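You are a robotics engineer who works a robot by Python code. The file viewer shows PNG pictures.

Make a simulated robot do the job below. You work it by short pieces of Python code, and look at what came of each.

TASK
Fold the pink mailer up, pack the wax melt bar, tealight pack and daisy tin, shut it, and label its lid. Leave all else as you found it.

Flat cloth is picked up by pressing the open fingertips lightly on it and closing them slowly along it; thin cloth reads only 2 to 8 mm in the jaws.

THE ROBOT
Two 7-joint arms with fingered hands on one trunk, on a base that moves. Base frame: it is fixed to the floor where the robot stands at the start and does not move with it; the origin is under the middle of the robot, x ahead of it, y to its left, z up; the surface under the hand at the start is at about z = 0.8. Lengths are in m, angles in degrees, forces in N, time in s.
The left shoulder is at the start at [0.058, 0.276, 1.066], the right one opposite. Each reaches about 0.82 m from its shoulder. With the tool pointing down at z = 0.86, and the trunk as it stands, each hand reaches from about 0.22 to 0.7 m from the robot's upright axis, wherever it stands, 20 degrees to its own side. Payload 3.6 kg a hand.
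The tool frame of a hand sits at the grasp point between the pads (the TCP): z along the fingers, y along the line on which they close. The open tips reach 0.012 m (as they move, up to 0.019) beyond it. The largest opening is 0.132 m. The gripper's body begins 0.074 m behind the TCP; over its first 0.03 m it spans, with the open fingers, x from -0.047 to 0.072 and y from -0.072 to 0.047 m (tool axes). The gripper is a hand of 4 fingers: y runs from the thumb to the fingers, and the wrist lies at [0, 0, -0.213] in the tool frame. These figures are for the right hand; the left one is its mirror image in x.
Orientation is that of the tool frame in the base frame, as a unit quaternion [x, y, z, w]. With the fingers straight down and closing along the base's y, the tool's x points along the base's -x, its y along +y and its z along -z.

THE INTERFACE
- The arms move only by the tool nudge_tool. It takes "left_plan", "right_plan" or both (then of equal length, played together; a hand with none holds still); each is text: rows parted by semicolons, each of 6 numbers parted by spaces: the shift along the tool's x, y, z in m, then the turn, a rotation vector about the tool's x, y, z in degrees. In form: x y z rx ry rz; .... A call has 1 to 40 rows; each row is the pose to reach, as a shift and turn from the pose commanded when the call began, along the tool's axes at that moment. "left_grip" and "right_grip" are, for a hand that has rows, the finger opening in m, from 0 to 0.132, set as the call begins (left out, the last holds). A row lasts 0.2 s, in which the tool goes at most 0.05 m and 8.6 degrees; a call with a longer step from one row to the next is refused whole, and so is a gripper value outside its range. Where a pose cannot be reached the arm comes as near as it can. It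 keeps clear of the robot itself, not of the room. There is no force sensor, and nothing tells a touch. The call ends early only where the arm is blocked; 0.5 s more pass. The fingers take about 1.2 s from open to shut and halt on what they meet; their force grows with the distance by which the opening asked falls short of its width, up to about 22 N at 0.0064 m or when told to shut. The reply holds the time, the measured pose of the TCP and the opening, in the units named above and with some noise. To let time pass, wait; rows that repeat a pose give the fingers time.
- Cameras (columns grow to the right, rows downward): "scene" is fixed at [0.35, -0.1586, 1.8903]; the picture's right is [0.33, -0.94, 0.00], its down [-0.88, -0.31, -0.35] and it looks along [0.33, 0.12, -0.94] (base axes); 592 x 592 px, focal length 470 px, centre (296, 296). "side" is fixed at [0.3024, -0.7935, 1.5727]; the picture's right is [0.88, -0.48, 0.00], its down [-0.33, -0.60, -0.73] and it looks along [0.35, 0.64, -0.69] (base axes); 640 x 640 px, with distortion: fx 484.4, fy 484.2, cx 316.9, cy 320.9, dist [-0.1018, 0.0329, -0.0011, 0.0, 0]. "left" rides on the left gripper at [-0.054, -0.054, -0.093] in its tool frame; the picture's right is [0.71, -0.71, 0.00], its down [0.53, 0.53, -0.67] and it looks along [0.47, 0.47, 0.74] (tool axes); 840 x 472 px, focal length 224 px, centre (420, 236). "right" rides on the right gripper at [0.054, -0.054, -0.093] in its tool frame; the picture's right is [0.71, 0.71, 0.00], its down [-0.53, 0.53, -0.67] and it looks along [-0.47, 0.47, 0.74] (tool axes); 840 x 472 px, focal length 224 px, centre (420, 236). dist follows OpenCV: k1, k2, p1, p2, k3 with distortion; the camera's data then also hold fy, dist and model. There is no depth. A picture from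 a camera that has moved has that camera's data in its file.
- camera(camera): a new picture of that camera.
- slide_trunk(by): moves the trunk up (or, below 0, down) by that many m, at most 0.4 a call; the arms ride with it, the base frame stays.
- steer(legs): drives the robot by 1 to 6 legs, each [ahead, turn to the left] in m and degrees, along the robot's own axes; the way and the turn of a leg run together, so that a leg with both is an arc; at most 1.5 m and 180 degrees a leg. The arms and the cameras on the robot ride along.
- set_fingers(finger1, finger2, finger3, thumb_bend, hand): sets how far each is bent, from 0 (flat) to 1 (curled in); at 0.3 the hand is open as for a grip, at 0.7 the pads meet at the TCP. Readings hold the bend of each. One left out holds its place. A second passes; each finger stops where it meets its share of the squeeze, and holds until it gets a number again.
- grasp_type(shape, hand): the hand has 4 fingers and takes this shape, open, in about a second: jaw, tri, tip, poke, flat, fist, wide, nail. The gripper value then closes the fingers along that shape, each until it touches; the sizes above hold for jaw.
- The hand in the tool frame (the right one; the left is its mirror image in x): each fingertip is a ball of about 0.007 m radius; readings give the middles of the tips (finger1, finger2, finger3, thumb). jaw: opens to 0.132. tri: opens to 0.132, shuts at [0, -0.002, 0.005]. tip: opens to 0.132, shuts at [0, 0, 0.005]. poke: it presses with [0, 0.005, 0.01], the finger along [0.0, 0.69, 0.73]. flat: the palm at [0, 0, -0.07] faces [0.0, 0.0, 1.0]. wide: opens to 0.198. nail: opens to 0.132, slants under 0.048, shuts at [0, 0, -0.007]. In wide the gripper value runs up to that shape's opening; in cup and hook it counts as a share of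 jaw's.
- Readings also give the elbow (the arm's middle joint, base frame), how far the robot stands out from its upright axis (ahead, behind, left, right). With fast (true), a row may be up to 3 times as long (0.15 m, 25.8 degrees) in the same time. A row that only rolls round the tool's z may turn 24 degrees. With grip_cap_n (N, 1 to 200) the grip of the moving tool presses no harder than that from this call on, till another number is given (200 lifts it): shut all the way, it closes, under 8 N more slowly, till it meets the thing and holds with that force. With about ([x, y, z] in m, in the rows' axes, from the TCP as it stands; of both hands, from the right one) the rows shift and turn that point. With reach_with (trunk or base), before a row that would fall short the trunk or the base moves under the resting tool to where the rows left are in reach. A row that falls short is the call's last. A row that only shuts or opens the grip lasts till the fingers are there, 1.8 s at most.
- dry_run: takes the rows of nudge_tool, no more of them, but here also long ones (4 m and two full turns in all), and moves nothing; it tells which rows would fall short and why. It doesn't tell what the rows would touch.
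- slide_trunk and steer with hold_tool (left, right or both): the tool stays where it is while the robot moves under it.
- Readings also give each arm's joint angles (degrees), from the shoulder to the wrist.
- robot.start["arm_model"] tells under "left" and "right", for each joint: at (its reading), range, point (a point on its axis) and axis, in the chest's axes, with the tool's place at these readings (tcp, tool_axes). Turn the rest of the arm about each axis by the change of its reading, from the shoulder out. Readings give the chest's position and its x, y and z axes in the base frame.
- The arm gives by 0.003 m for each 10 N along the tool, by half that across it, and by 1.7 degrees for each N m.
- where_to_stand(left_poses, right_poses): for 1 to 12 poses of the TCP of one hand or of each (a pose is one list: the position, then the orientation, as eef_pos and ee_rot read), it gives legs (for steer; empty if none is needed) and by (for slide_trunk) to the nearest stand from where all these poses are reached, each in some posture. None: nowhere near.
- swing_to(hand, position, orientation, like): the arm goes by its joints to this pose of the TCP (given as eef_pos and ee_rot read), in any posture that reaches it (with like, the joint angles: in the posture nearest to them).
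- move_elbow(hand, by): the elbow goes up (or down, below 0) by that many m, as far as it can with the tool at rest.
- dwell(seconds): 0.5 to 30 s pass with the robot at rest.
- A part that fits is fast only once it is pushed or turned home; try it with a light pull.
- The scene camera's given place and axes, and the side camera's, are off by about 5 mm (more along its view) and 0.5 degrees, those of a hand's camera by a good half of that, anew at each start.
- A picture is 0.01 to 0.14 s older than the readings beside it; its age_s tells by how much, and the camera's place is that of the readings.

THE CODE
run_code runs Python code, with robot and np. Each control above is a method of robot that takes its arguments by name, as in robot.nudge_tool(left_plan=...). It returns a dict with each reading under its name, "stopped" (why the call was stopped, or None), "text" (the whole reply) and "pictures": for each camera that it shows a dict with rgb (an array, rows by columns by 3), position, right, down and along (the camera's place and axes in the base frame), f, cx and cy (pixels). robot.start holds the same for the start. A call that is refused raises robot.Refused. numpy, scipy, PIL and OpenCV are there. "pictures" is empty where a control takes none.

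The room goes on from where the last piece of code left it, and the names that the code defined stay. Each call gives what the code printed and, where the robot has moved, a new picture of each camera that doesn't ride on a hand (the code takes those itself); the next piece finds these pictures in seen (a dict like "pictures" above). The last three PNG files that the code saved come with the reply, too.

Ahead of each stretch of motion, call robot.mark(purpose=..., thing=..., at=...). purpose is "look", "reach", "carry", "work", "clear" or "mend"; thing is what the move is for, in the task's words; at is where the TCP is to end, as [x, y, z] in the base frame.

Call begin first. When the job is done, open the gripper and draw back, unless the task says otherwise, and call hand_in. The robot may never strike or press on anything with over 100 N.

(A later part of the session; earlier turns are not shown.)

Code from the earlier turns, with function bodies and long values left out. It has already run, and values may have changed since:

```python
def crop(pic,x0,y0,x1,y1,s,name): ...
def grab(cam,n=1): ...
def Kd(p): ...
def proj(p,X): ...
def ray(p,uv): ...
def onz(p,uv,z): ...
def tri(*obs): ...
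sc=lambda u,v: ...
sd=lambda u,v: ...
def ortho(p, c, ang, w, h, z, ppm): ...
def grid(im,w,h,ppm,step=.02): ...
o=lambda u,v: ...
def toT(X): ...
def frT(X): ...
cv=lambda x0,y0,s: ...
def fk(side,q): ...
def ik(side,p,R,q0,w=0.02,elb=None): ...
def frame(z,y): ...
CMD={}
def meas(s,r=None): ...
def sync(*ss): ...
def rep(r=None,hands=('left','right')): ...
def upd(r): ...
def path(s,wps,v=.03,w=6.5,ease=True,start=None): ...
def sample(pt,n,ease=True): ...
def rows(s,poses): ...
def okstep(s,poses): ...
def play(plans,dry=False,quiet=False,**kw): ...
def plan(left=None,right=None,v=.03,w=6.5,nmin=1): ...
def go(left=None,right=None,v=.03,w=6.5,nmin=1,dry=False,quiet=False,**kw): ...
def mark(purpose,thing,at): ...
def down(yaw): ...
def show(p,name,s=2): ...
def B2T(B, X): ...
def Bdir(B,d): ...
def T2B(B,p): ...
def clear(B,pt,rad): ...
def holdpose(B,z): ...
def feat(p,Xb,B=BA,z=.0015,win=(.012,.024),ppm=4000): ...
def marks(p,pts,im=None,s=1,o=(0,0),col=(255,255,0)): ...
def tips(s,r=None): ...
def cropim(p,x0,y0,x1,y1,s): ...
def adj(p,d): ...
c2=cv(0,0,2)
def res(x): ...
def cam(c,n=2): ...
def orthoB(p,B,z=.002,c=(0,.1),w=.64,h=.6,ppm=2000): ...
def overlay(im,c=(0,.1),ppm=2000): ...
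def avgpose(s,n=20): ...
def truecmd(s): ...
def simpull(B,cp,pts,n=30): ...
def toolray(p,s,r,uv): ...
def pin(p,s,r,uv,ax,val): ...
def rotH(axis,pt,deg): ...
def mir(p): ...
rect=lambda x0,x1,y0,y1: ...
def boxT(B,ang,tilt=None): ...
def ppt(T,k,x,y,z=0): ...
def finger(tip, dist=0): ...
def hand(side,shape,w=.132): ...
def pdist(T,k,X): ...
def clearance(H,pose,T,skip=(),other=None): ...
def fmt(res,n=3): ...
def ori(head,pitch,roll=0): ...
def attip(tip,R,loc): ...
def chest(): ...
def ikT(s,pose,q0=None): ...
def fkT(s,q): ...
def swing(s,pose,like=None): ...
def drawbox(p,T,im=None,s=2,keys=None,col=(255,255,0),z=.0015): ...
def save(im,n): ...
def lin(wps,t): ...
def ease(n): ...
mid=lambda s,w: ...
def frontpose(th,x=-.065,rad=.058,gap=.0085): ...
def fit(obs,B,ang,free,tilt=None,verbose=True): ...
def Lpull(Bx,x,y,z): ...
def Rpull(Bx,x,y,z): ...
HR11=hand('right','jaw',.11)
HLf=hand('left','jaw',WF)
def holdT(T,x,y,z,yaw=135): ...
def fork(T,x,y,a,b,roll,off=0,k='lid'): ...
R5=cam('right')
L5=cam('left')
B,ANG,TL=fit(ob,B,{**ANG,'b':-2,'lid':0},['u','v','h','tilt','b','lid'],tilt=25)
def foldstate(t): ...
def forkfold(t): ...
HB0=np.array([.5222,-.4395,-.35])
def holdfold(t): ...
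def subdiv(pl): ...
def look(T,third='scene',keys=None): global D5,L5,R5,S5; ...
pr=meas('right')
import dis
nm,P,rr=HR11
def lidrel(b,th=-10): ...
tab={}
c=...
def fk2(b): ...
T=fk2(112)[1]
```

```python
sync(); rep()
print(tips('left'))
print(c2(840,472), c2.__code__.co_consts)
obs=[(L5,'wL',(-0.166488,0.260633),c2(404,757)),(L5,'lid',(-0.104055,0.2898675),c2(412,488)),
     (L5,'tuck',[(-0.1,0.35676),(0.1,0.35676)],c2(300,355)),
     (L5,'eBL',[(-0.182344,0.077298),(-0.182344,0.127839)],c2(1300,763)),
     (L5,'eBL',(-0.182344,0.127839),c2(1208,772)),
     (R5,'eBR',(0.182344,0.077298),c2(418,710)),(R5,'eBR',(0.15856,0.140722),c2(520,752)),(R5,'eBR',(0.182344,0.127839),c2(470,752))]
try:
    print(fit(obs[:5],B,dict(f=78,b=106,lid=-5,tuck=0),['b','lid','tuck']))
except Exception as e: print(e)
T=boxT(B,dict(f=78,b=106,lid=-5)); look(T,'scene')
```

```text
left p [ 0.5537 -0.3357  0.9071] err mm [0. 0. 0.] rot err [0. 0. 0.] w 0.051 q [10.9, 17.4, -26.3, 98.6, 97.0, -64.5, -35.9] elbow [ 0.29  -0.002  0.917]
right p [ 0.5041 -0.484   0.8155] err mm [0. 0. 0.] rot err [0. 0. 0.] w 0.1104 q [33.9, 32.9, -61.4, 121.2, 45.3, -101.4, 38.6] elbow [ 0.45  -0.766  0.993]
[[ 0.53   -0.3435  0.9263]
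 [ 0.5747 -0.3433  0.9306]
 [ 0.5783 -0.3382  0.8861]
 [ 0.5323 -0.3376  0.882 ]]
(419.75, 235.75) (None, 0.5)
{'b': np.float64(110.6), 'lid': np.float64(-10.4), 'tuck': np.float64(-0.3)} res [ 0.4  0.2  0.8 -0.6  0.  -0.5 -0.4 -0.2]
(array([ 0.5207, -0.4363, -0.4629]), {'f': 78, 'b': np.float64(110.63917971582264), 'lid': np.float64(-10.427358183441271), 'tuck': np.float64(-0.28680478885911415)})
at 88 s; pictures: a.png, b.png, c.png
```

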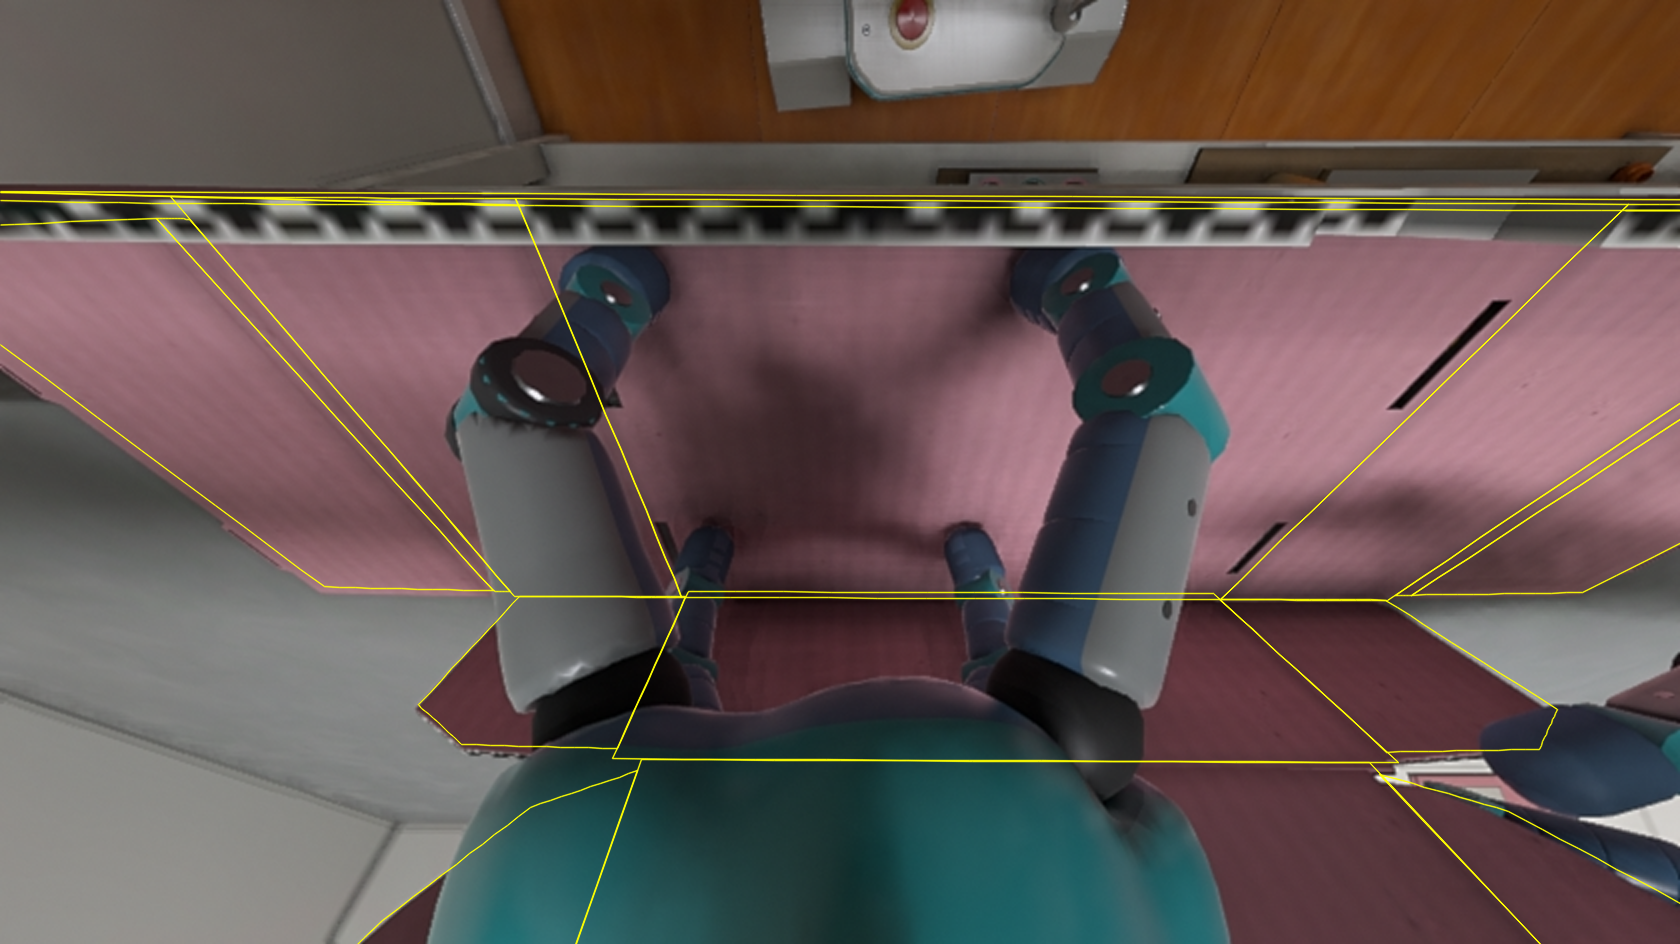

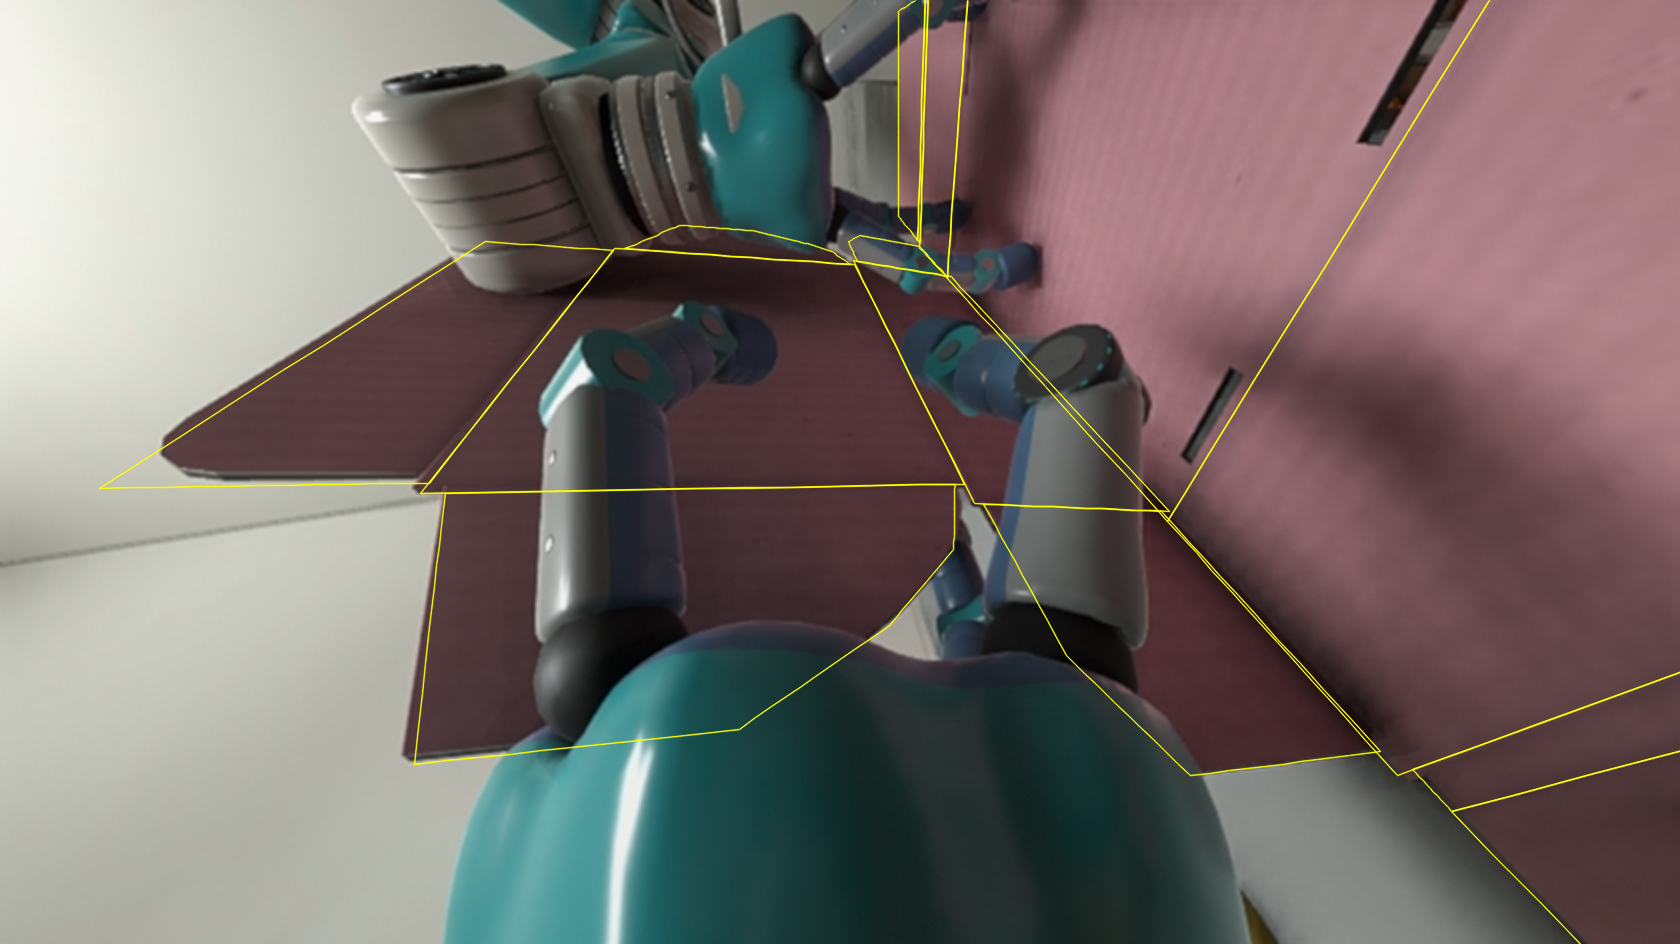

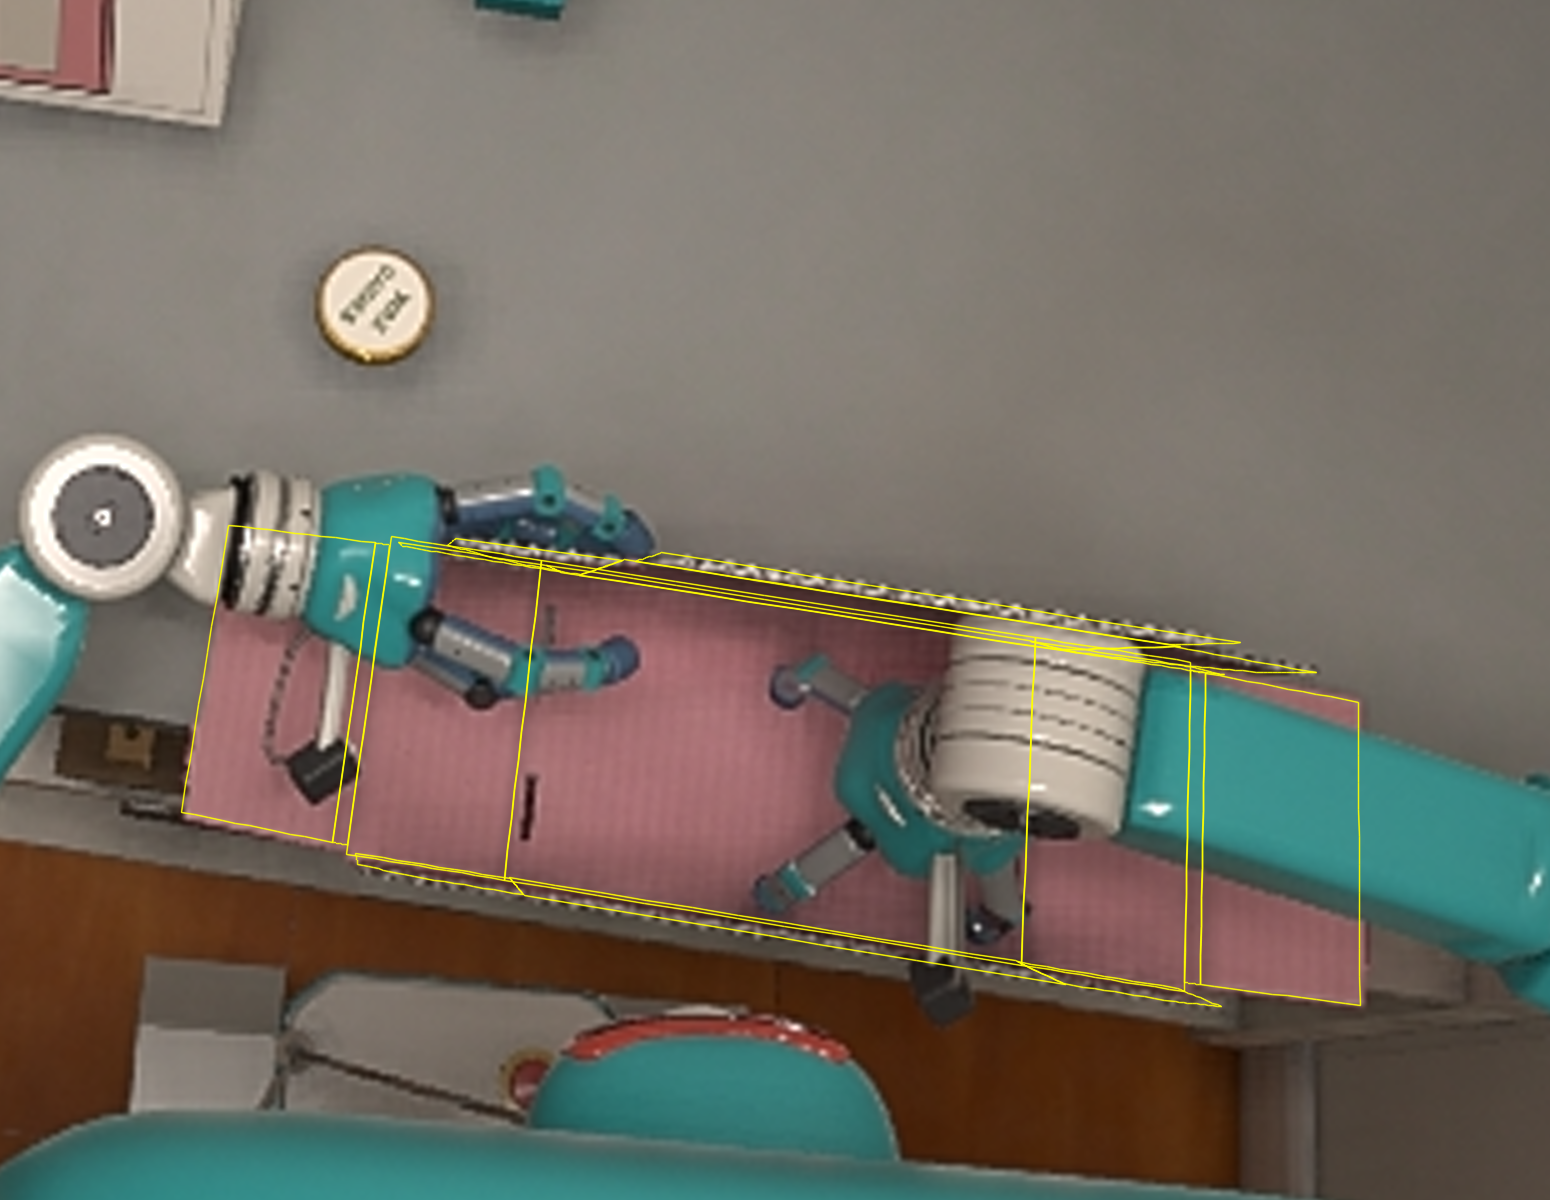

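```python
CMD['right']=holdT(boxT(HB0,{}),.045,-.018,.007); CMD['left']=fk2(112)[0]
rep()
mark('work','back wall of the pink mailer',fk2(124)[0][0])
r=go(left=[fk2(118)[0],fk2(124)[0]],v=0.005); rep()
T=boxT(B,dict(f=78,b=121,lid=-25)); look(T,'side')
```

```text
left p [ 0.5537 -0.3357  0.9071] err mm [0.7 0.9 2.8] rot err [-0.2 -0.4  0. ] w 0.051 q [10.9, 17.4, -26.3, 98.6, 97.0, -64.5, -35.9] elbow [ 0.29  -0.002  0.917]
right p [ 0.5041 -0.484   0.8155] err mm [0.2 0.4 8.5] rot err [-0.2 -0.   0.2] w 0.1104 q [33.9, 32.9, -61.4, 121.2, 45.3, -101.4, 38.6] elbow [ 0.45  -0.766  0.993]
TEXT ["left joints allow a turn about the tool's z of: [140.0, -240.0]"]
left p [ 0.5458 -0.3353  0.9024] err mm [2.9 1.2 3.9] rot err [-0.1 -1.   0.2] w 0.0511 q [9.9, 17.7, -26.8, 99.0, 97.2, -64.6, -32.8] elbow [0.285 0.002 0.916]
left p [ 0.5458 -0.3353  0.9024] err mm [2.9 1.2 3.9] rot err [-0.1 -1.   0.2] w 0.0511 q [9.9, 17.7, -26.8, 99.0, 97.2, -64.6, -32.8] elbow [0.285 0.002 0.916]
right p [ 0.5038 -0.4839  0.8153] err mm [-0.2  0.5  8.3] rot err [ 0.4 -0.2  0.4] w 0.1092 q [33.8, 33.1, -61.3, 121.4, 45.3, -100.9, 38.3] elbow [ 0.45  -0.772  0.99 ]
at 89 s; pictures: scene, side, a.png, b.png, c.png
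```

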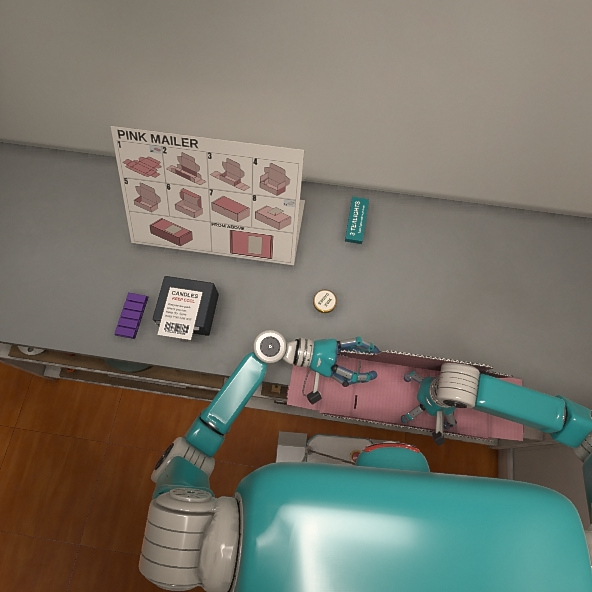

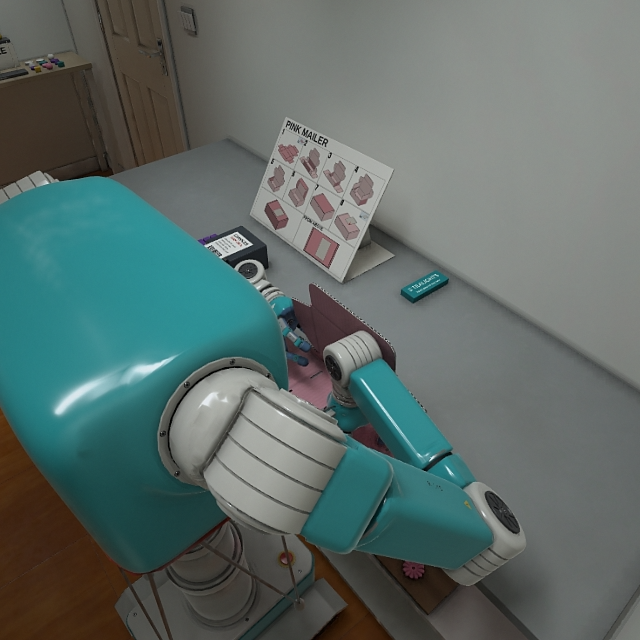

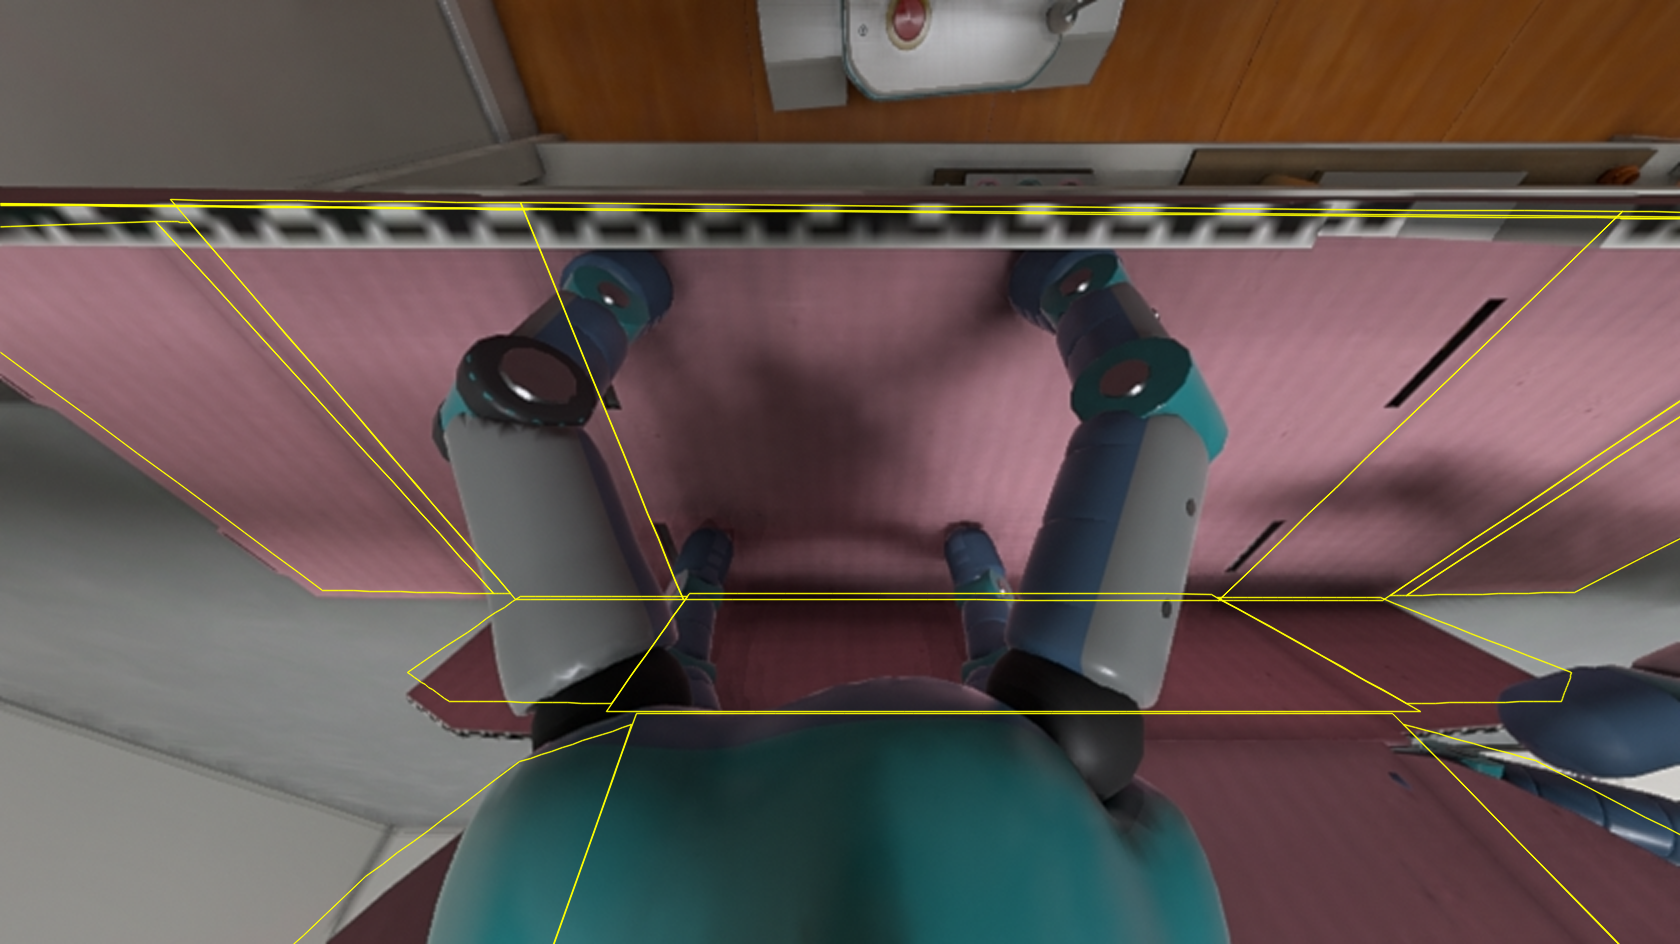

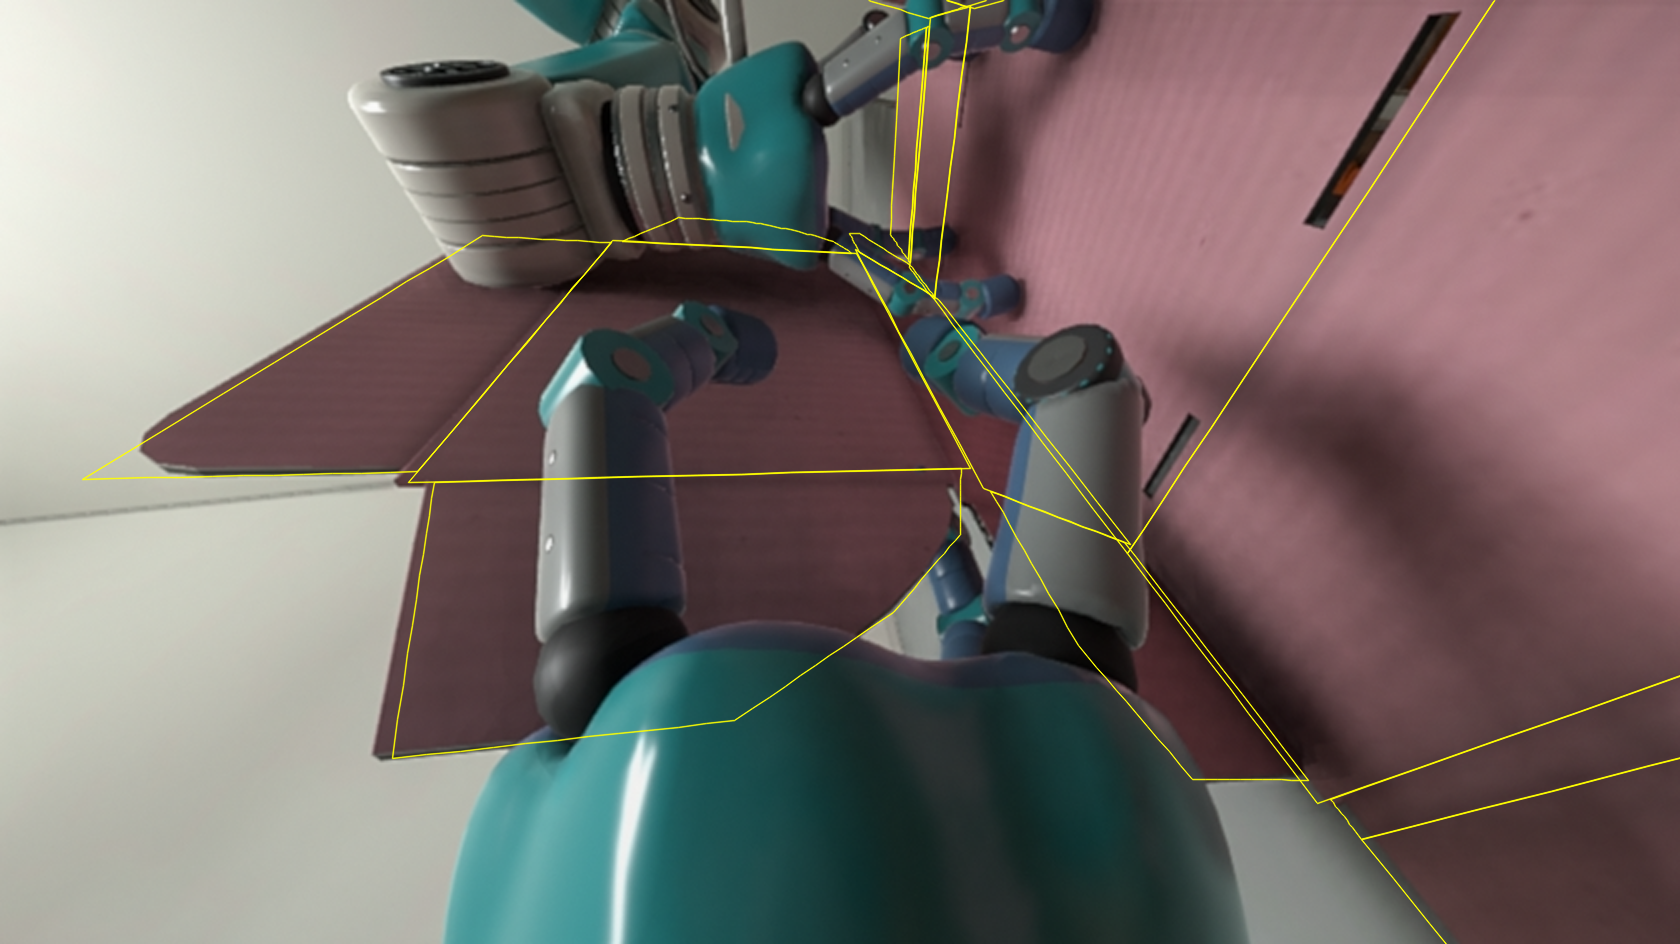

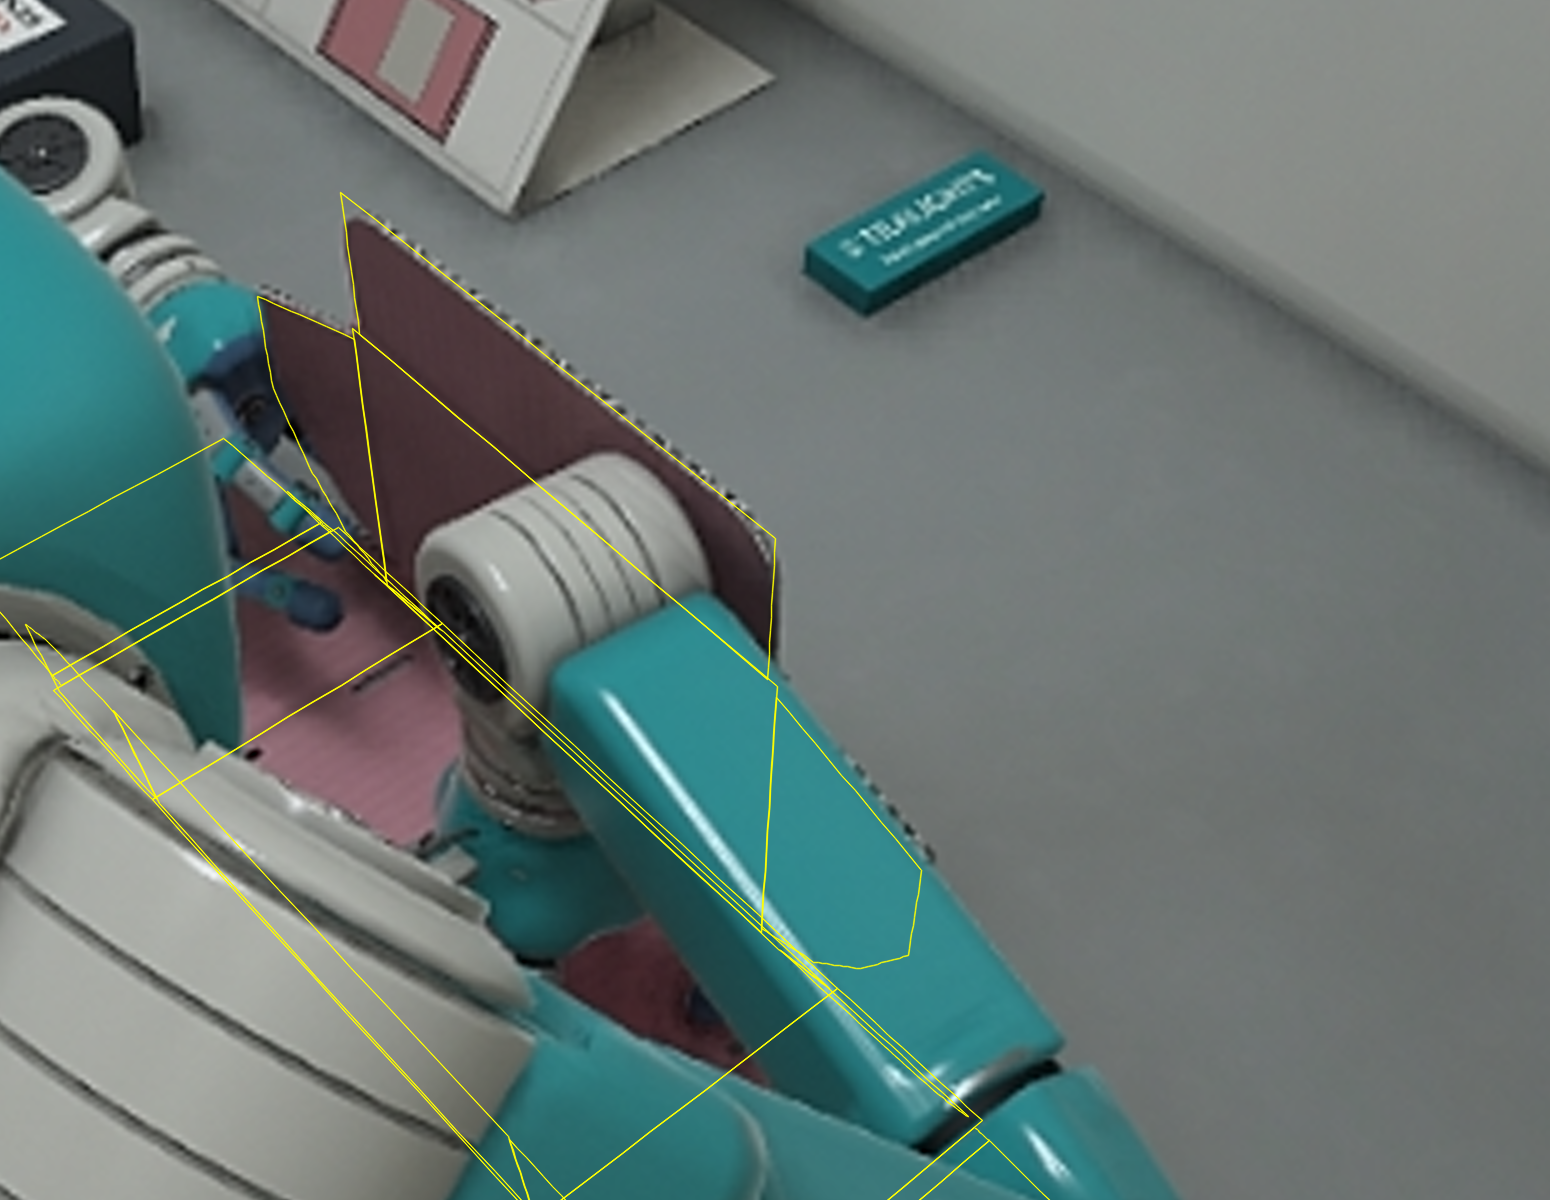

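```python
def dwell(s):
    r=robot.dwell(seconds=s); upd(r); return r
for i in range(2):
    dwell(8); rep()
T=boxT(B,dict(f=78,b=114,lid=-15)); look(T,'scene')
```

```text
left p [ 0.5445 -0.3367  0.9001] err mm [ 1.6 -0.2  1.6] rot err [-0.1 -0.9  0.1] w 0.0511 q [9.8, 17.8, -26.8, 99.0, 97.2, -64.7, -32.7] elbow [ 0.284 -0.003  0.916]
right p [ 0.5039 -0.4837  0.8154] err mm [-0.   0.7  8.4] rot err [ 0.4 -0.2  0.4] w 0.1094 q [33.8, 33.1, -61.3, 121.3, 45.4, -101.0, 38.3] elbow [ 0.45  -0.772  0.99 ]
left p [ 0.5445 -0.3367  0.9   ] err mm [ 1.6 -0.2  1.5] rot err [-0.1 -0.8  0.1] w 0.0512 q [9.8, 17.8, -26.8, 98.9, 97.2, -64.7, -32.7] elbow [ 0.284 -0.003  0.916]
right p [ 0.5041 -0.4836  0.8154] err mm [0.2 0.8 8.4] rot err [ 0.1 -0.1  0.3] w 0.1094 q [33.9, 32.9, -61.3, 121.1, 45.5, -101.2, 38.4] elbow [ 0.454 -0.768  0.995]
at 105 s; pictures: scene, side, a.png, b.png, c.png
```

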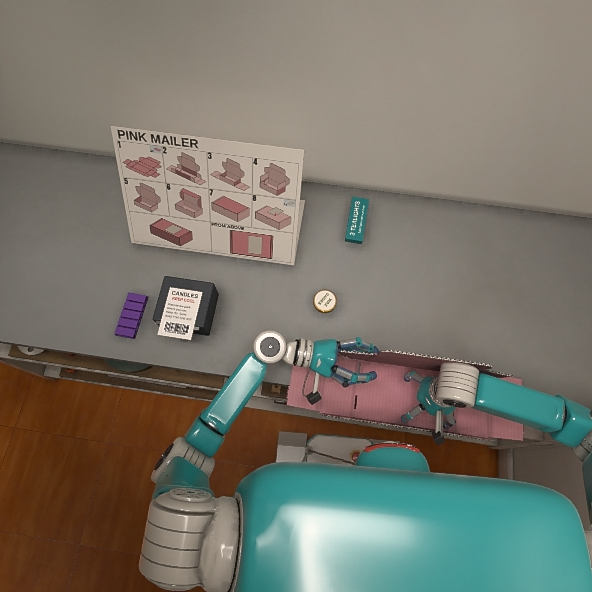

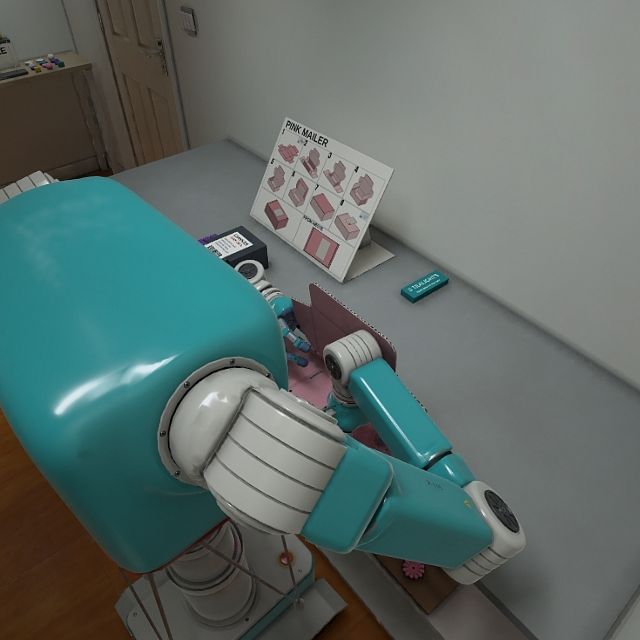

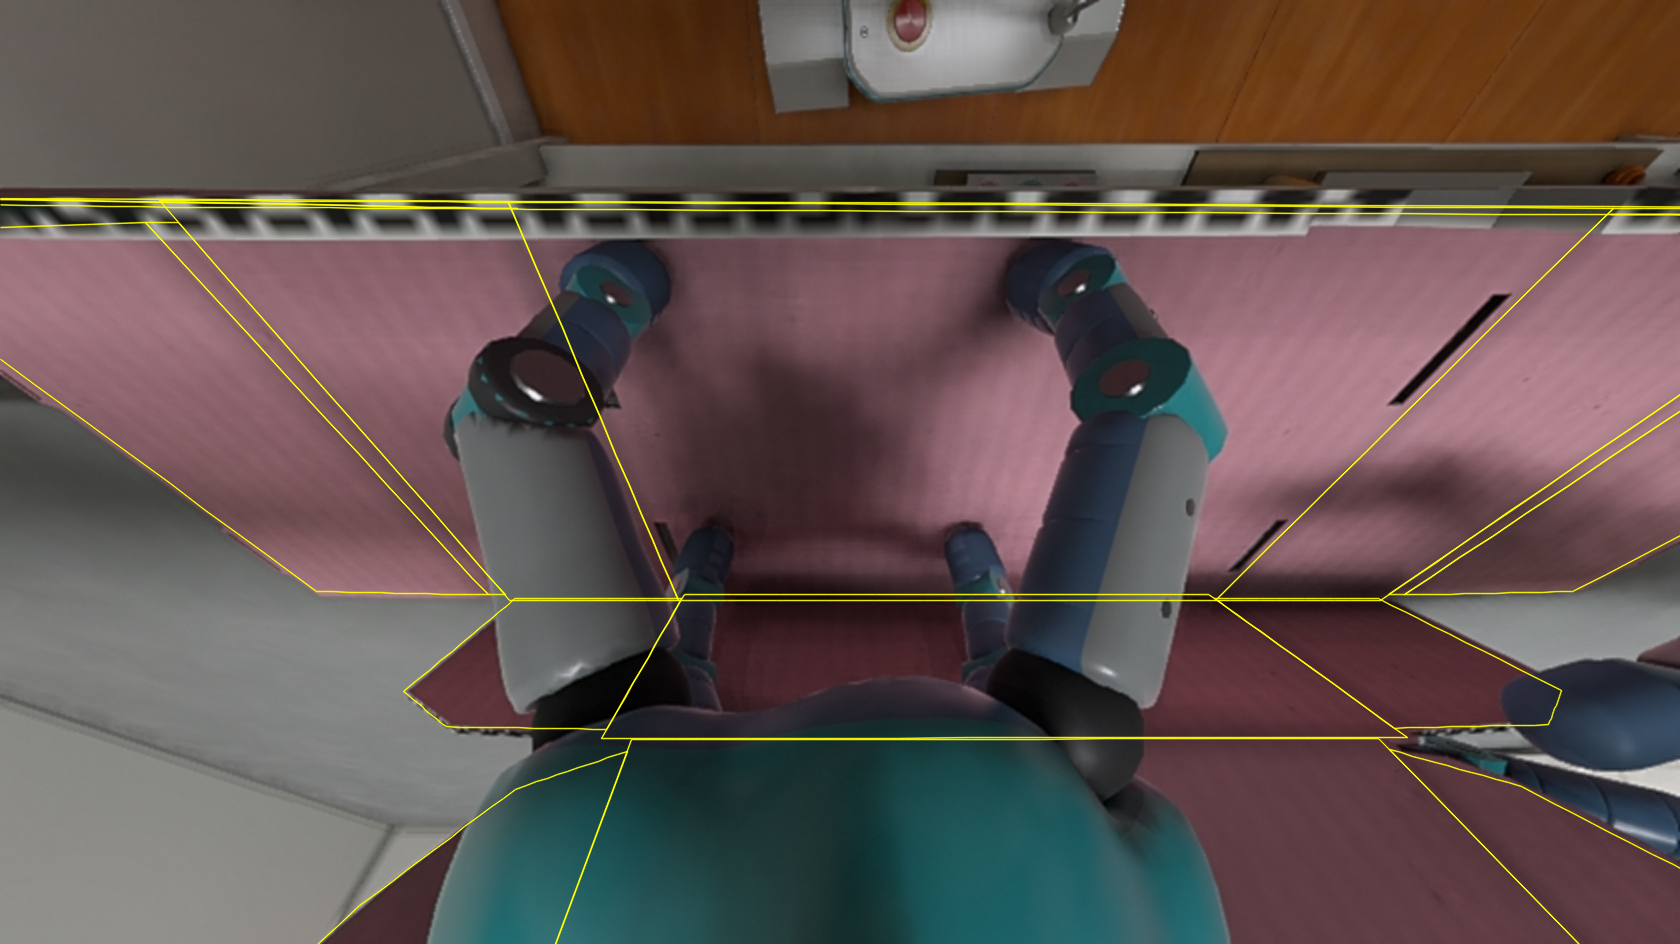

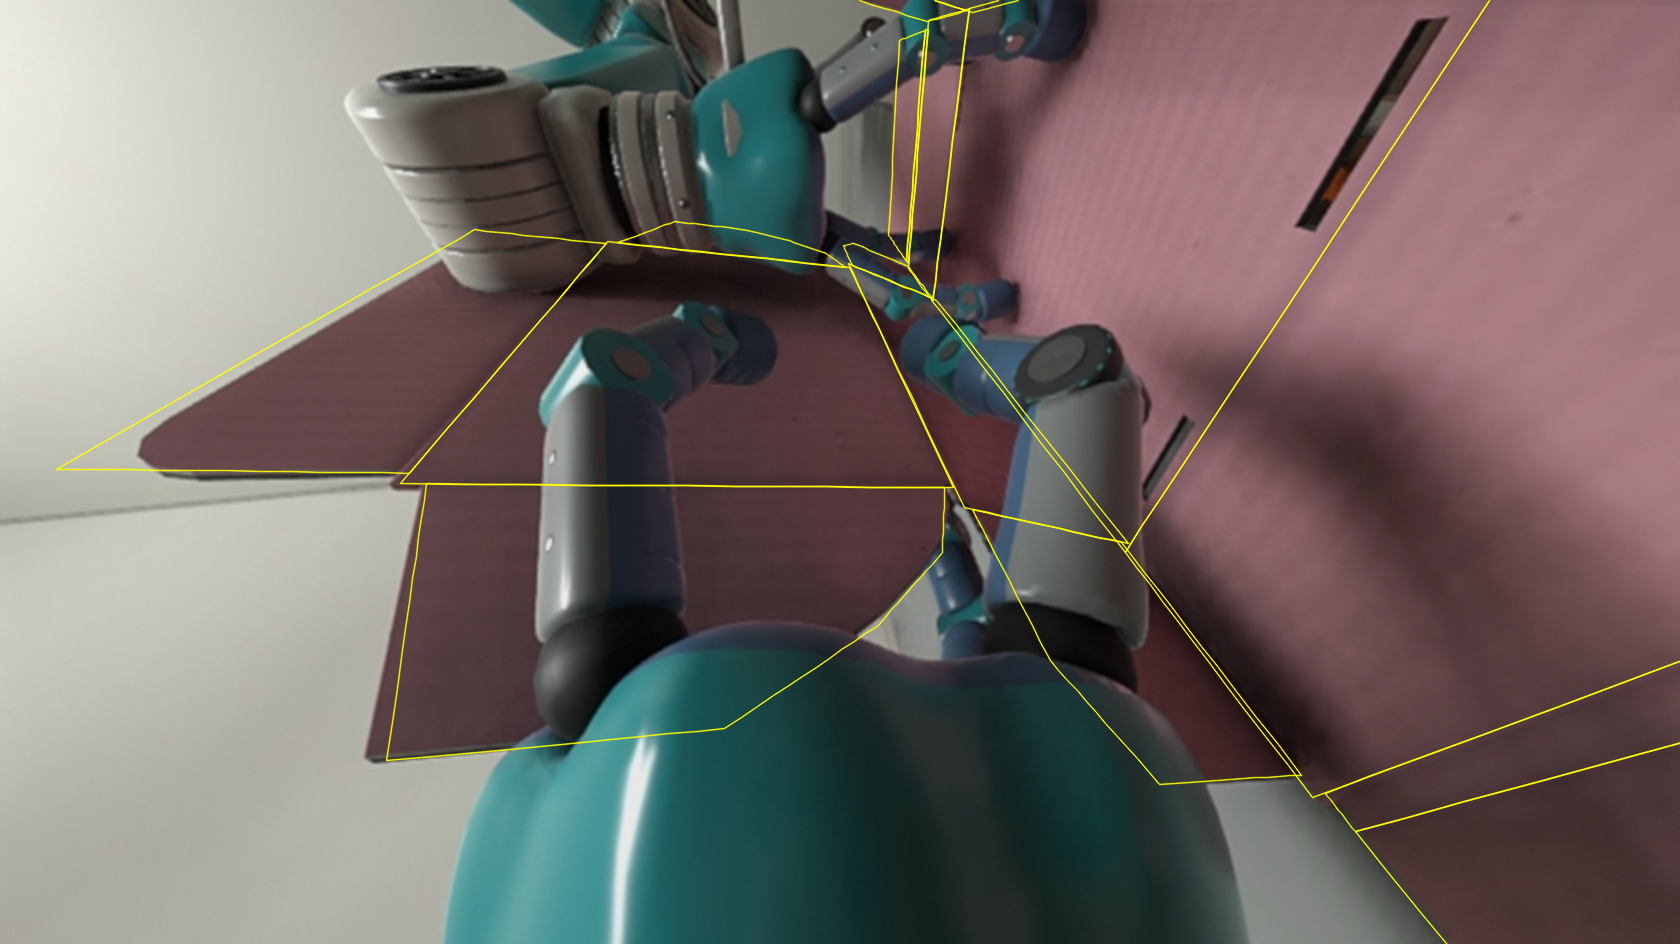

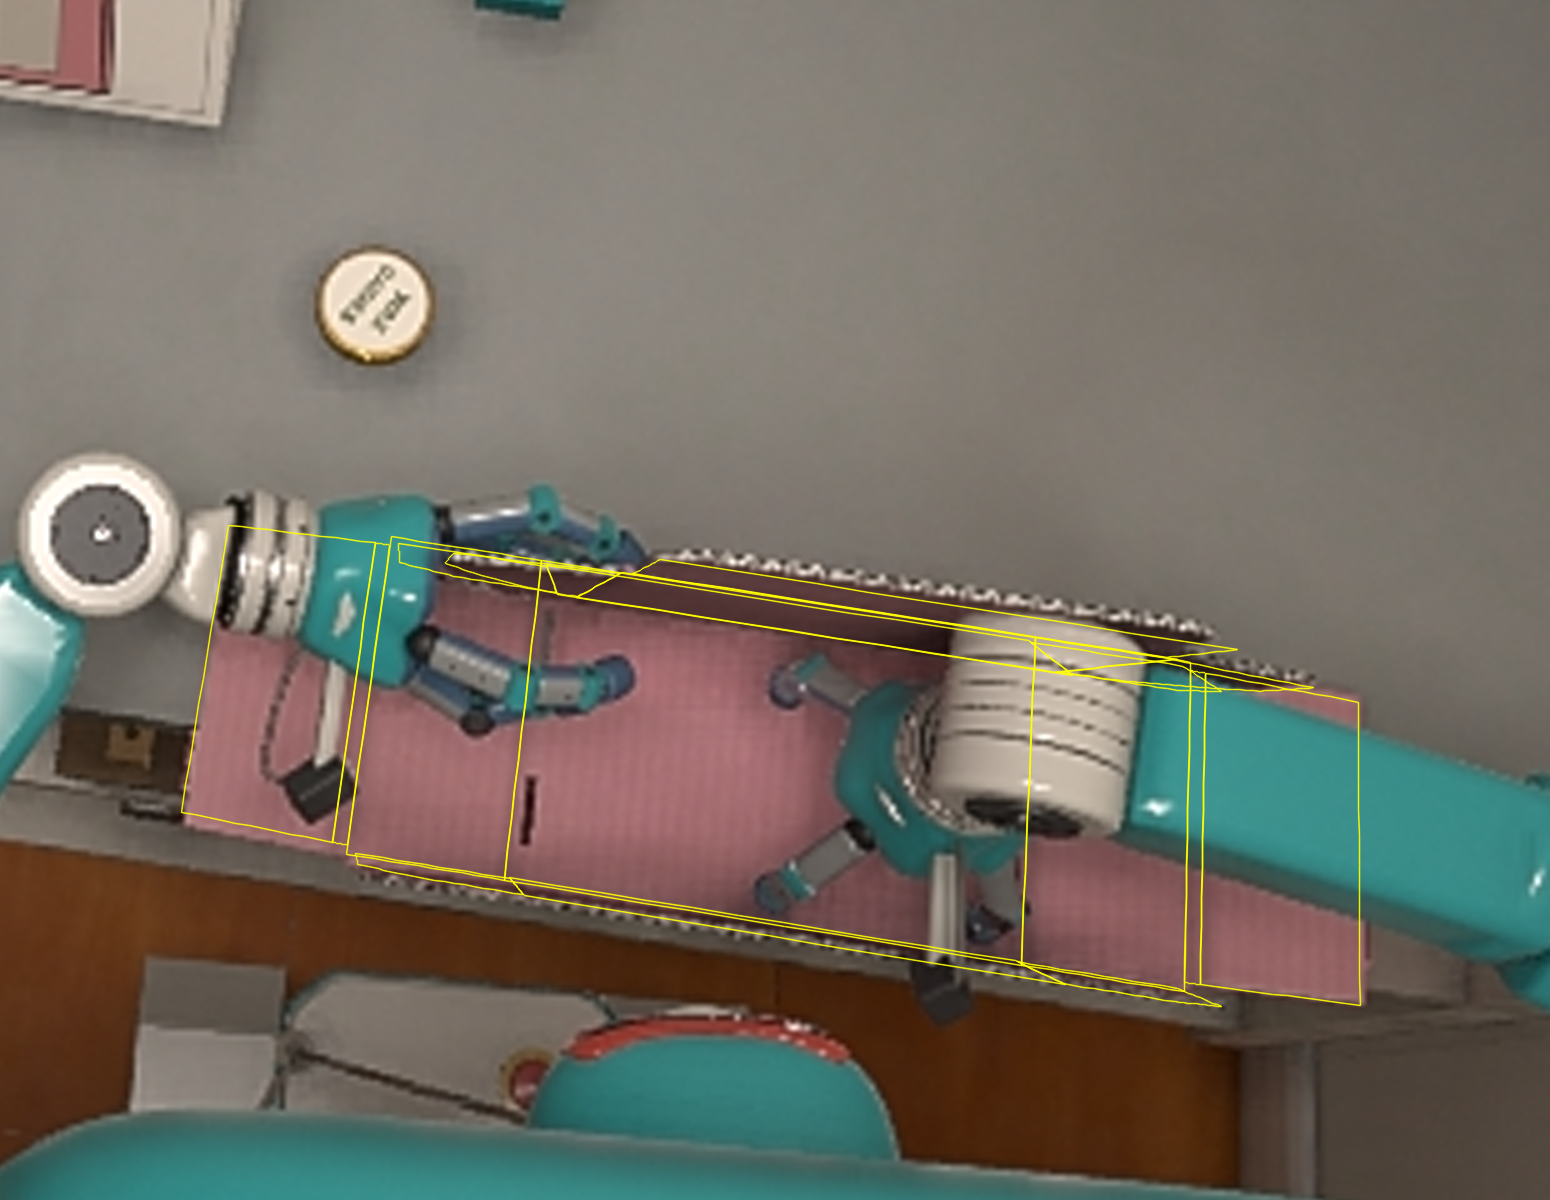

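```python
def fk3(b): 
    T=boxT(B,dict(f=78,b=b)); return fork(T,-.10,.183,0,-8,-135,off=.013)
mark('clear','back wall of the pink mailer',fk3(78)[0])
r=go(left=[fk3(100),fk3(89),fk3(78)],v=0.012); rep()
T=boxT(B,dict(f=78,b=80,lid=0)); look(T,'scene')
```

```text
TEXT ["left joints allow a turn about the tool's z of: [150.0, -220.0]"]
left p [ 0.6059 -0.3385  0.91  ] err mm [ 0.4 -1.5 -0.9] rot err [ 0.1 -0.2 -0. ] w 0.0511 q [21.0, 15.7, -25.3, 85.6, 101.7, -68.2, -22.7] elbow [ 0.349 -0.012  0.938]
left p [ 0.6059 -0.3385  0.91  ] err mm [ 0.4 -1.5 -0.9] rot err [ 0.1 -0.2 -0. ] w 0.0511 q [21.0, 15.7, -25.3, 85.6, 101.7, -68.2, -22.7] elbow [ 0.349 -0.012  0.938]
right p [ 0.5043 -0.4837  0.8155] err mm [0.4 0.7 8.5] rot err [ 0.2 -0.1  0.3] w 0.1094 q [33.9, 33.0, -61.2, 121.2, 45.4, -101.1, 38.4] elbow [ 0.454 -0.768  0.995]
at 108 s; pictures: scene, side, a.png, b.png, c.png
```

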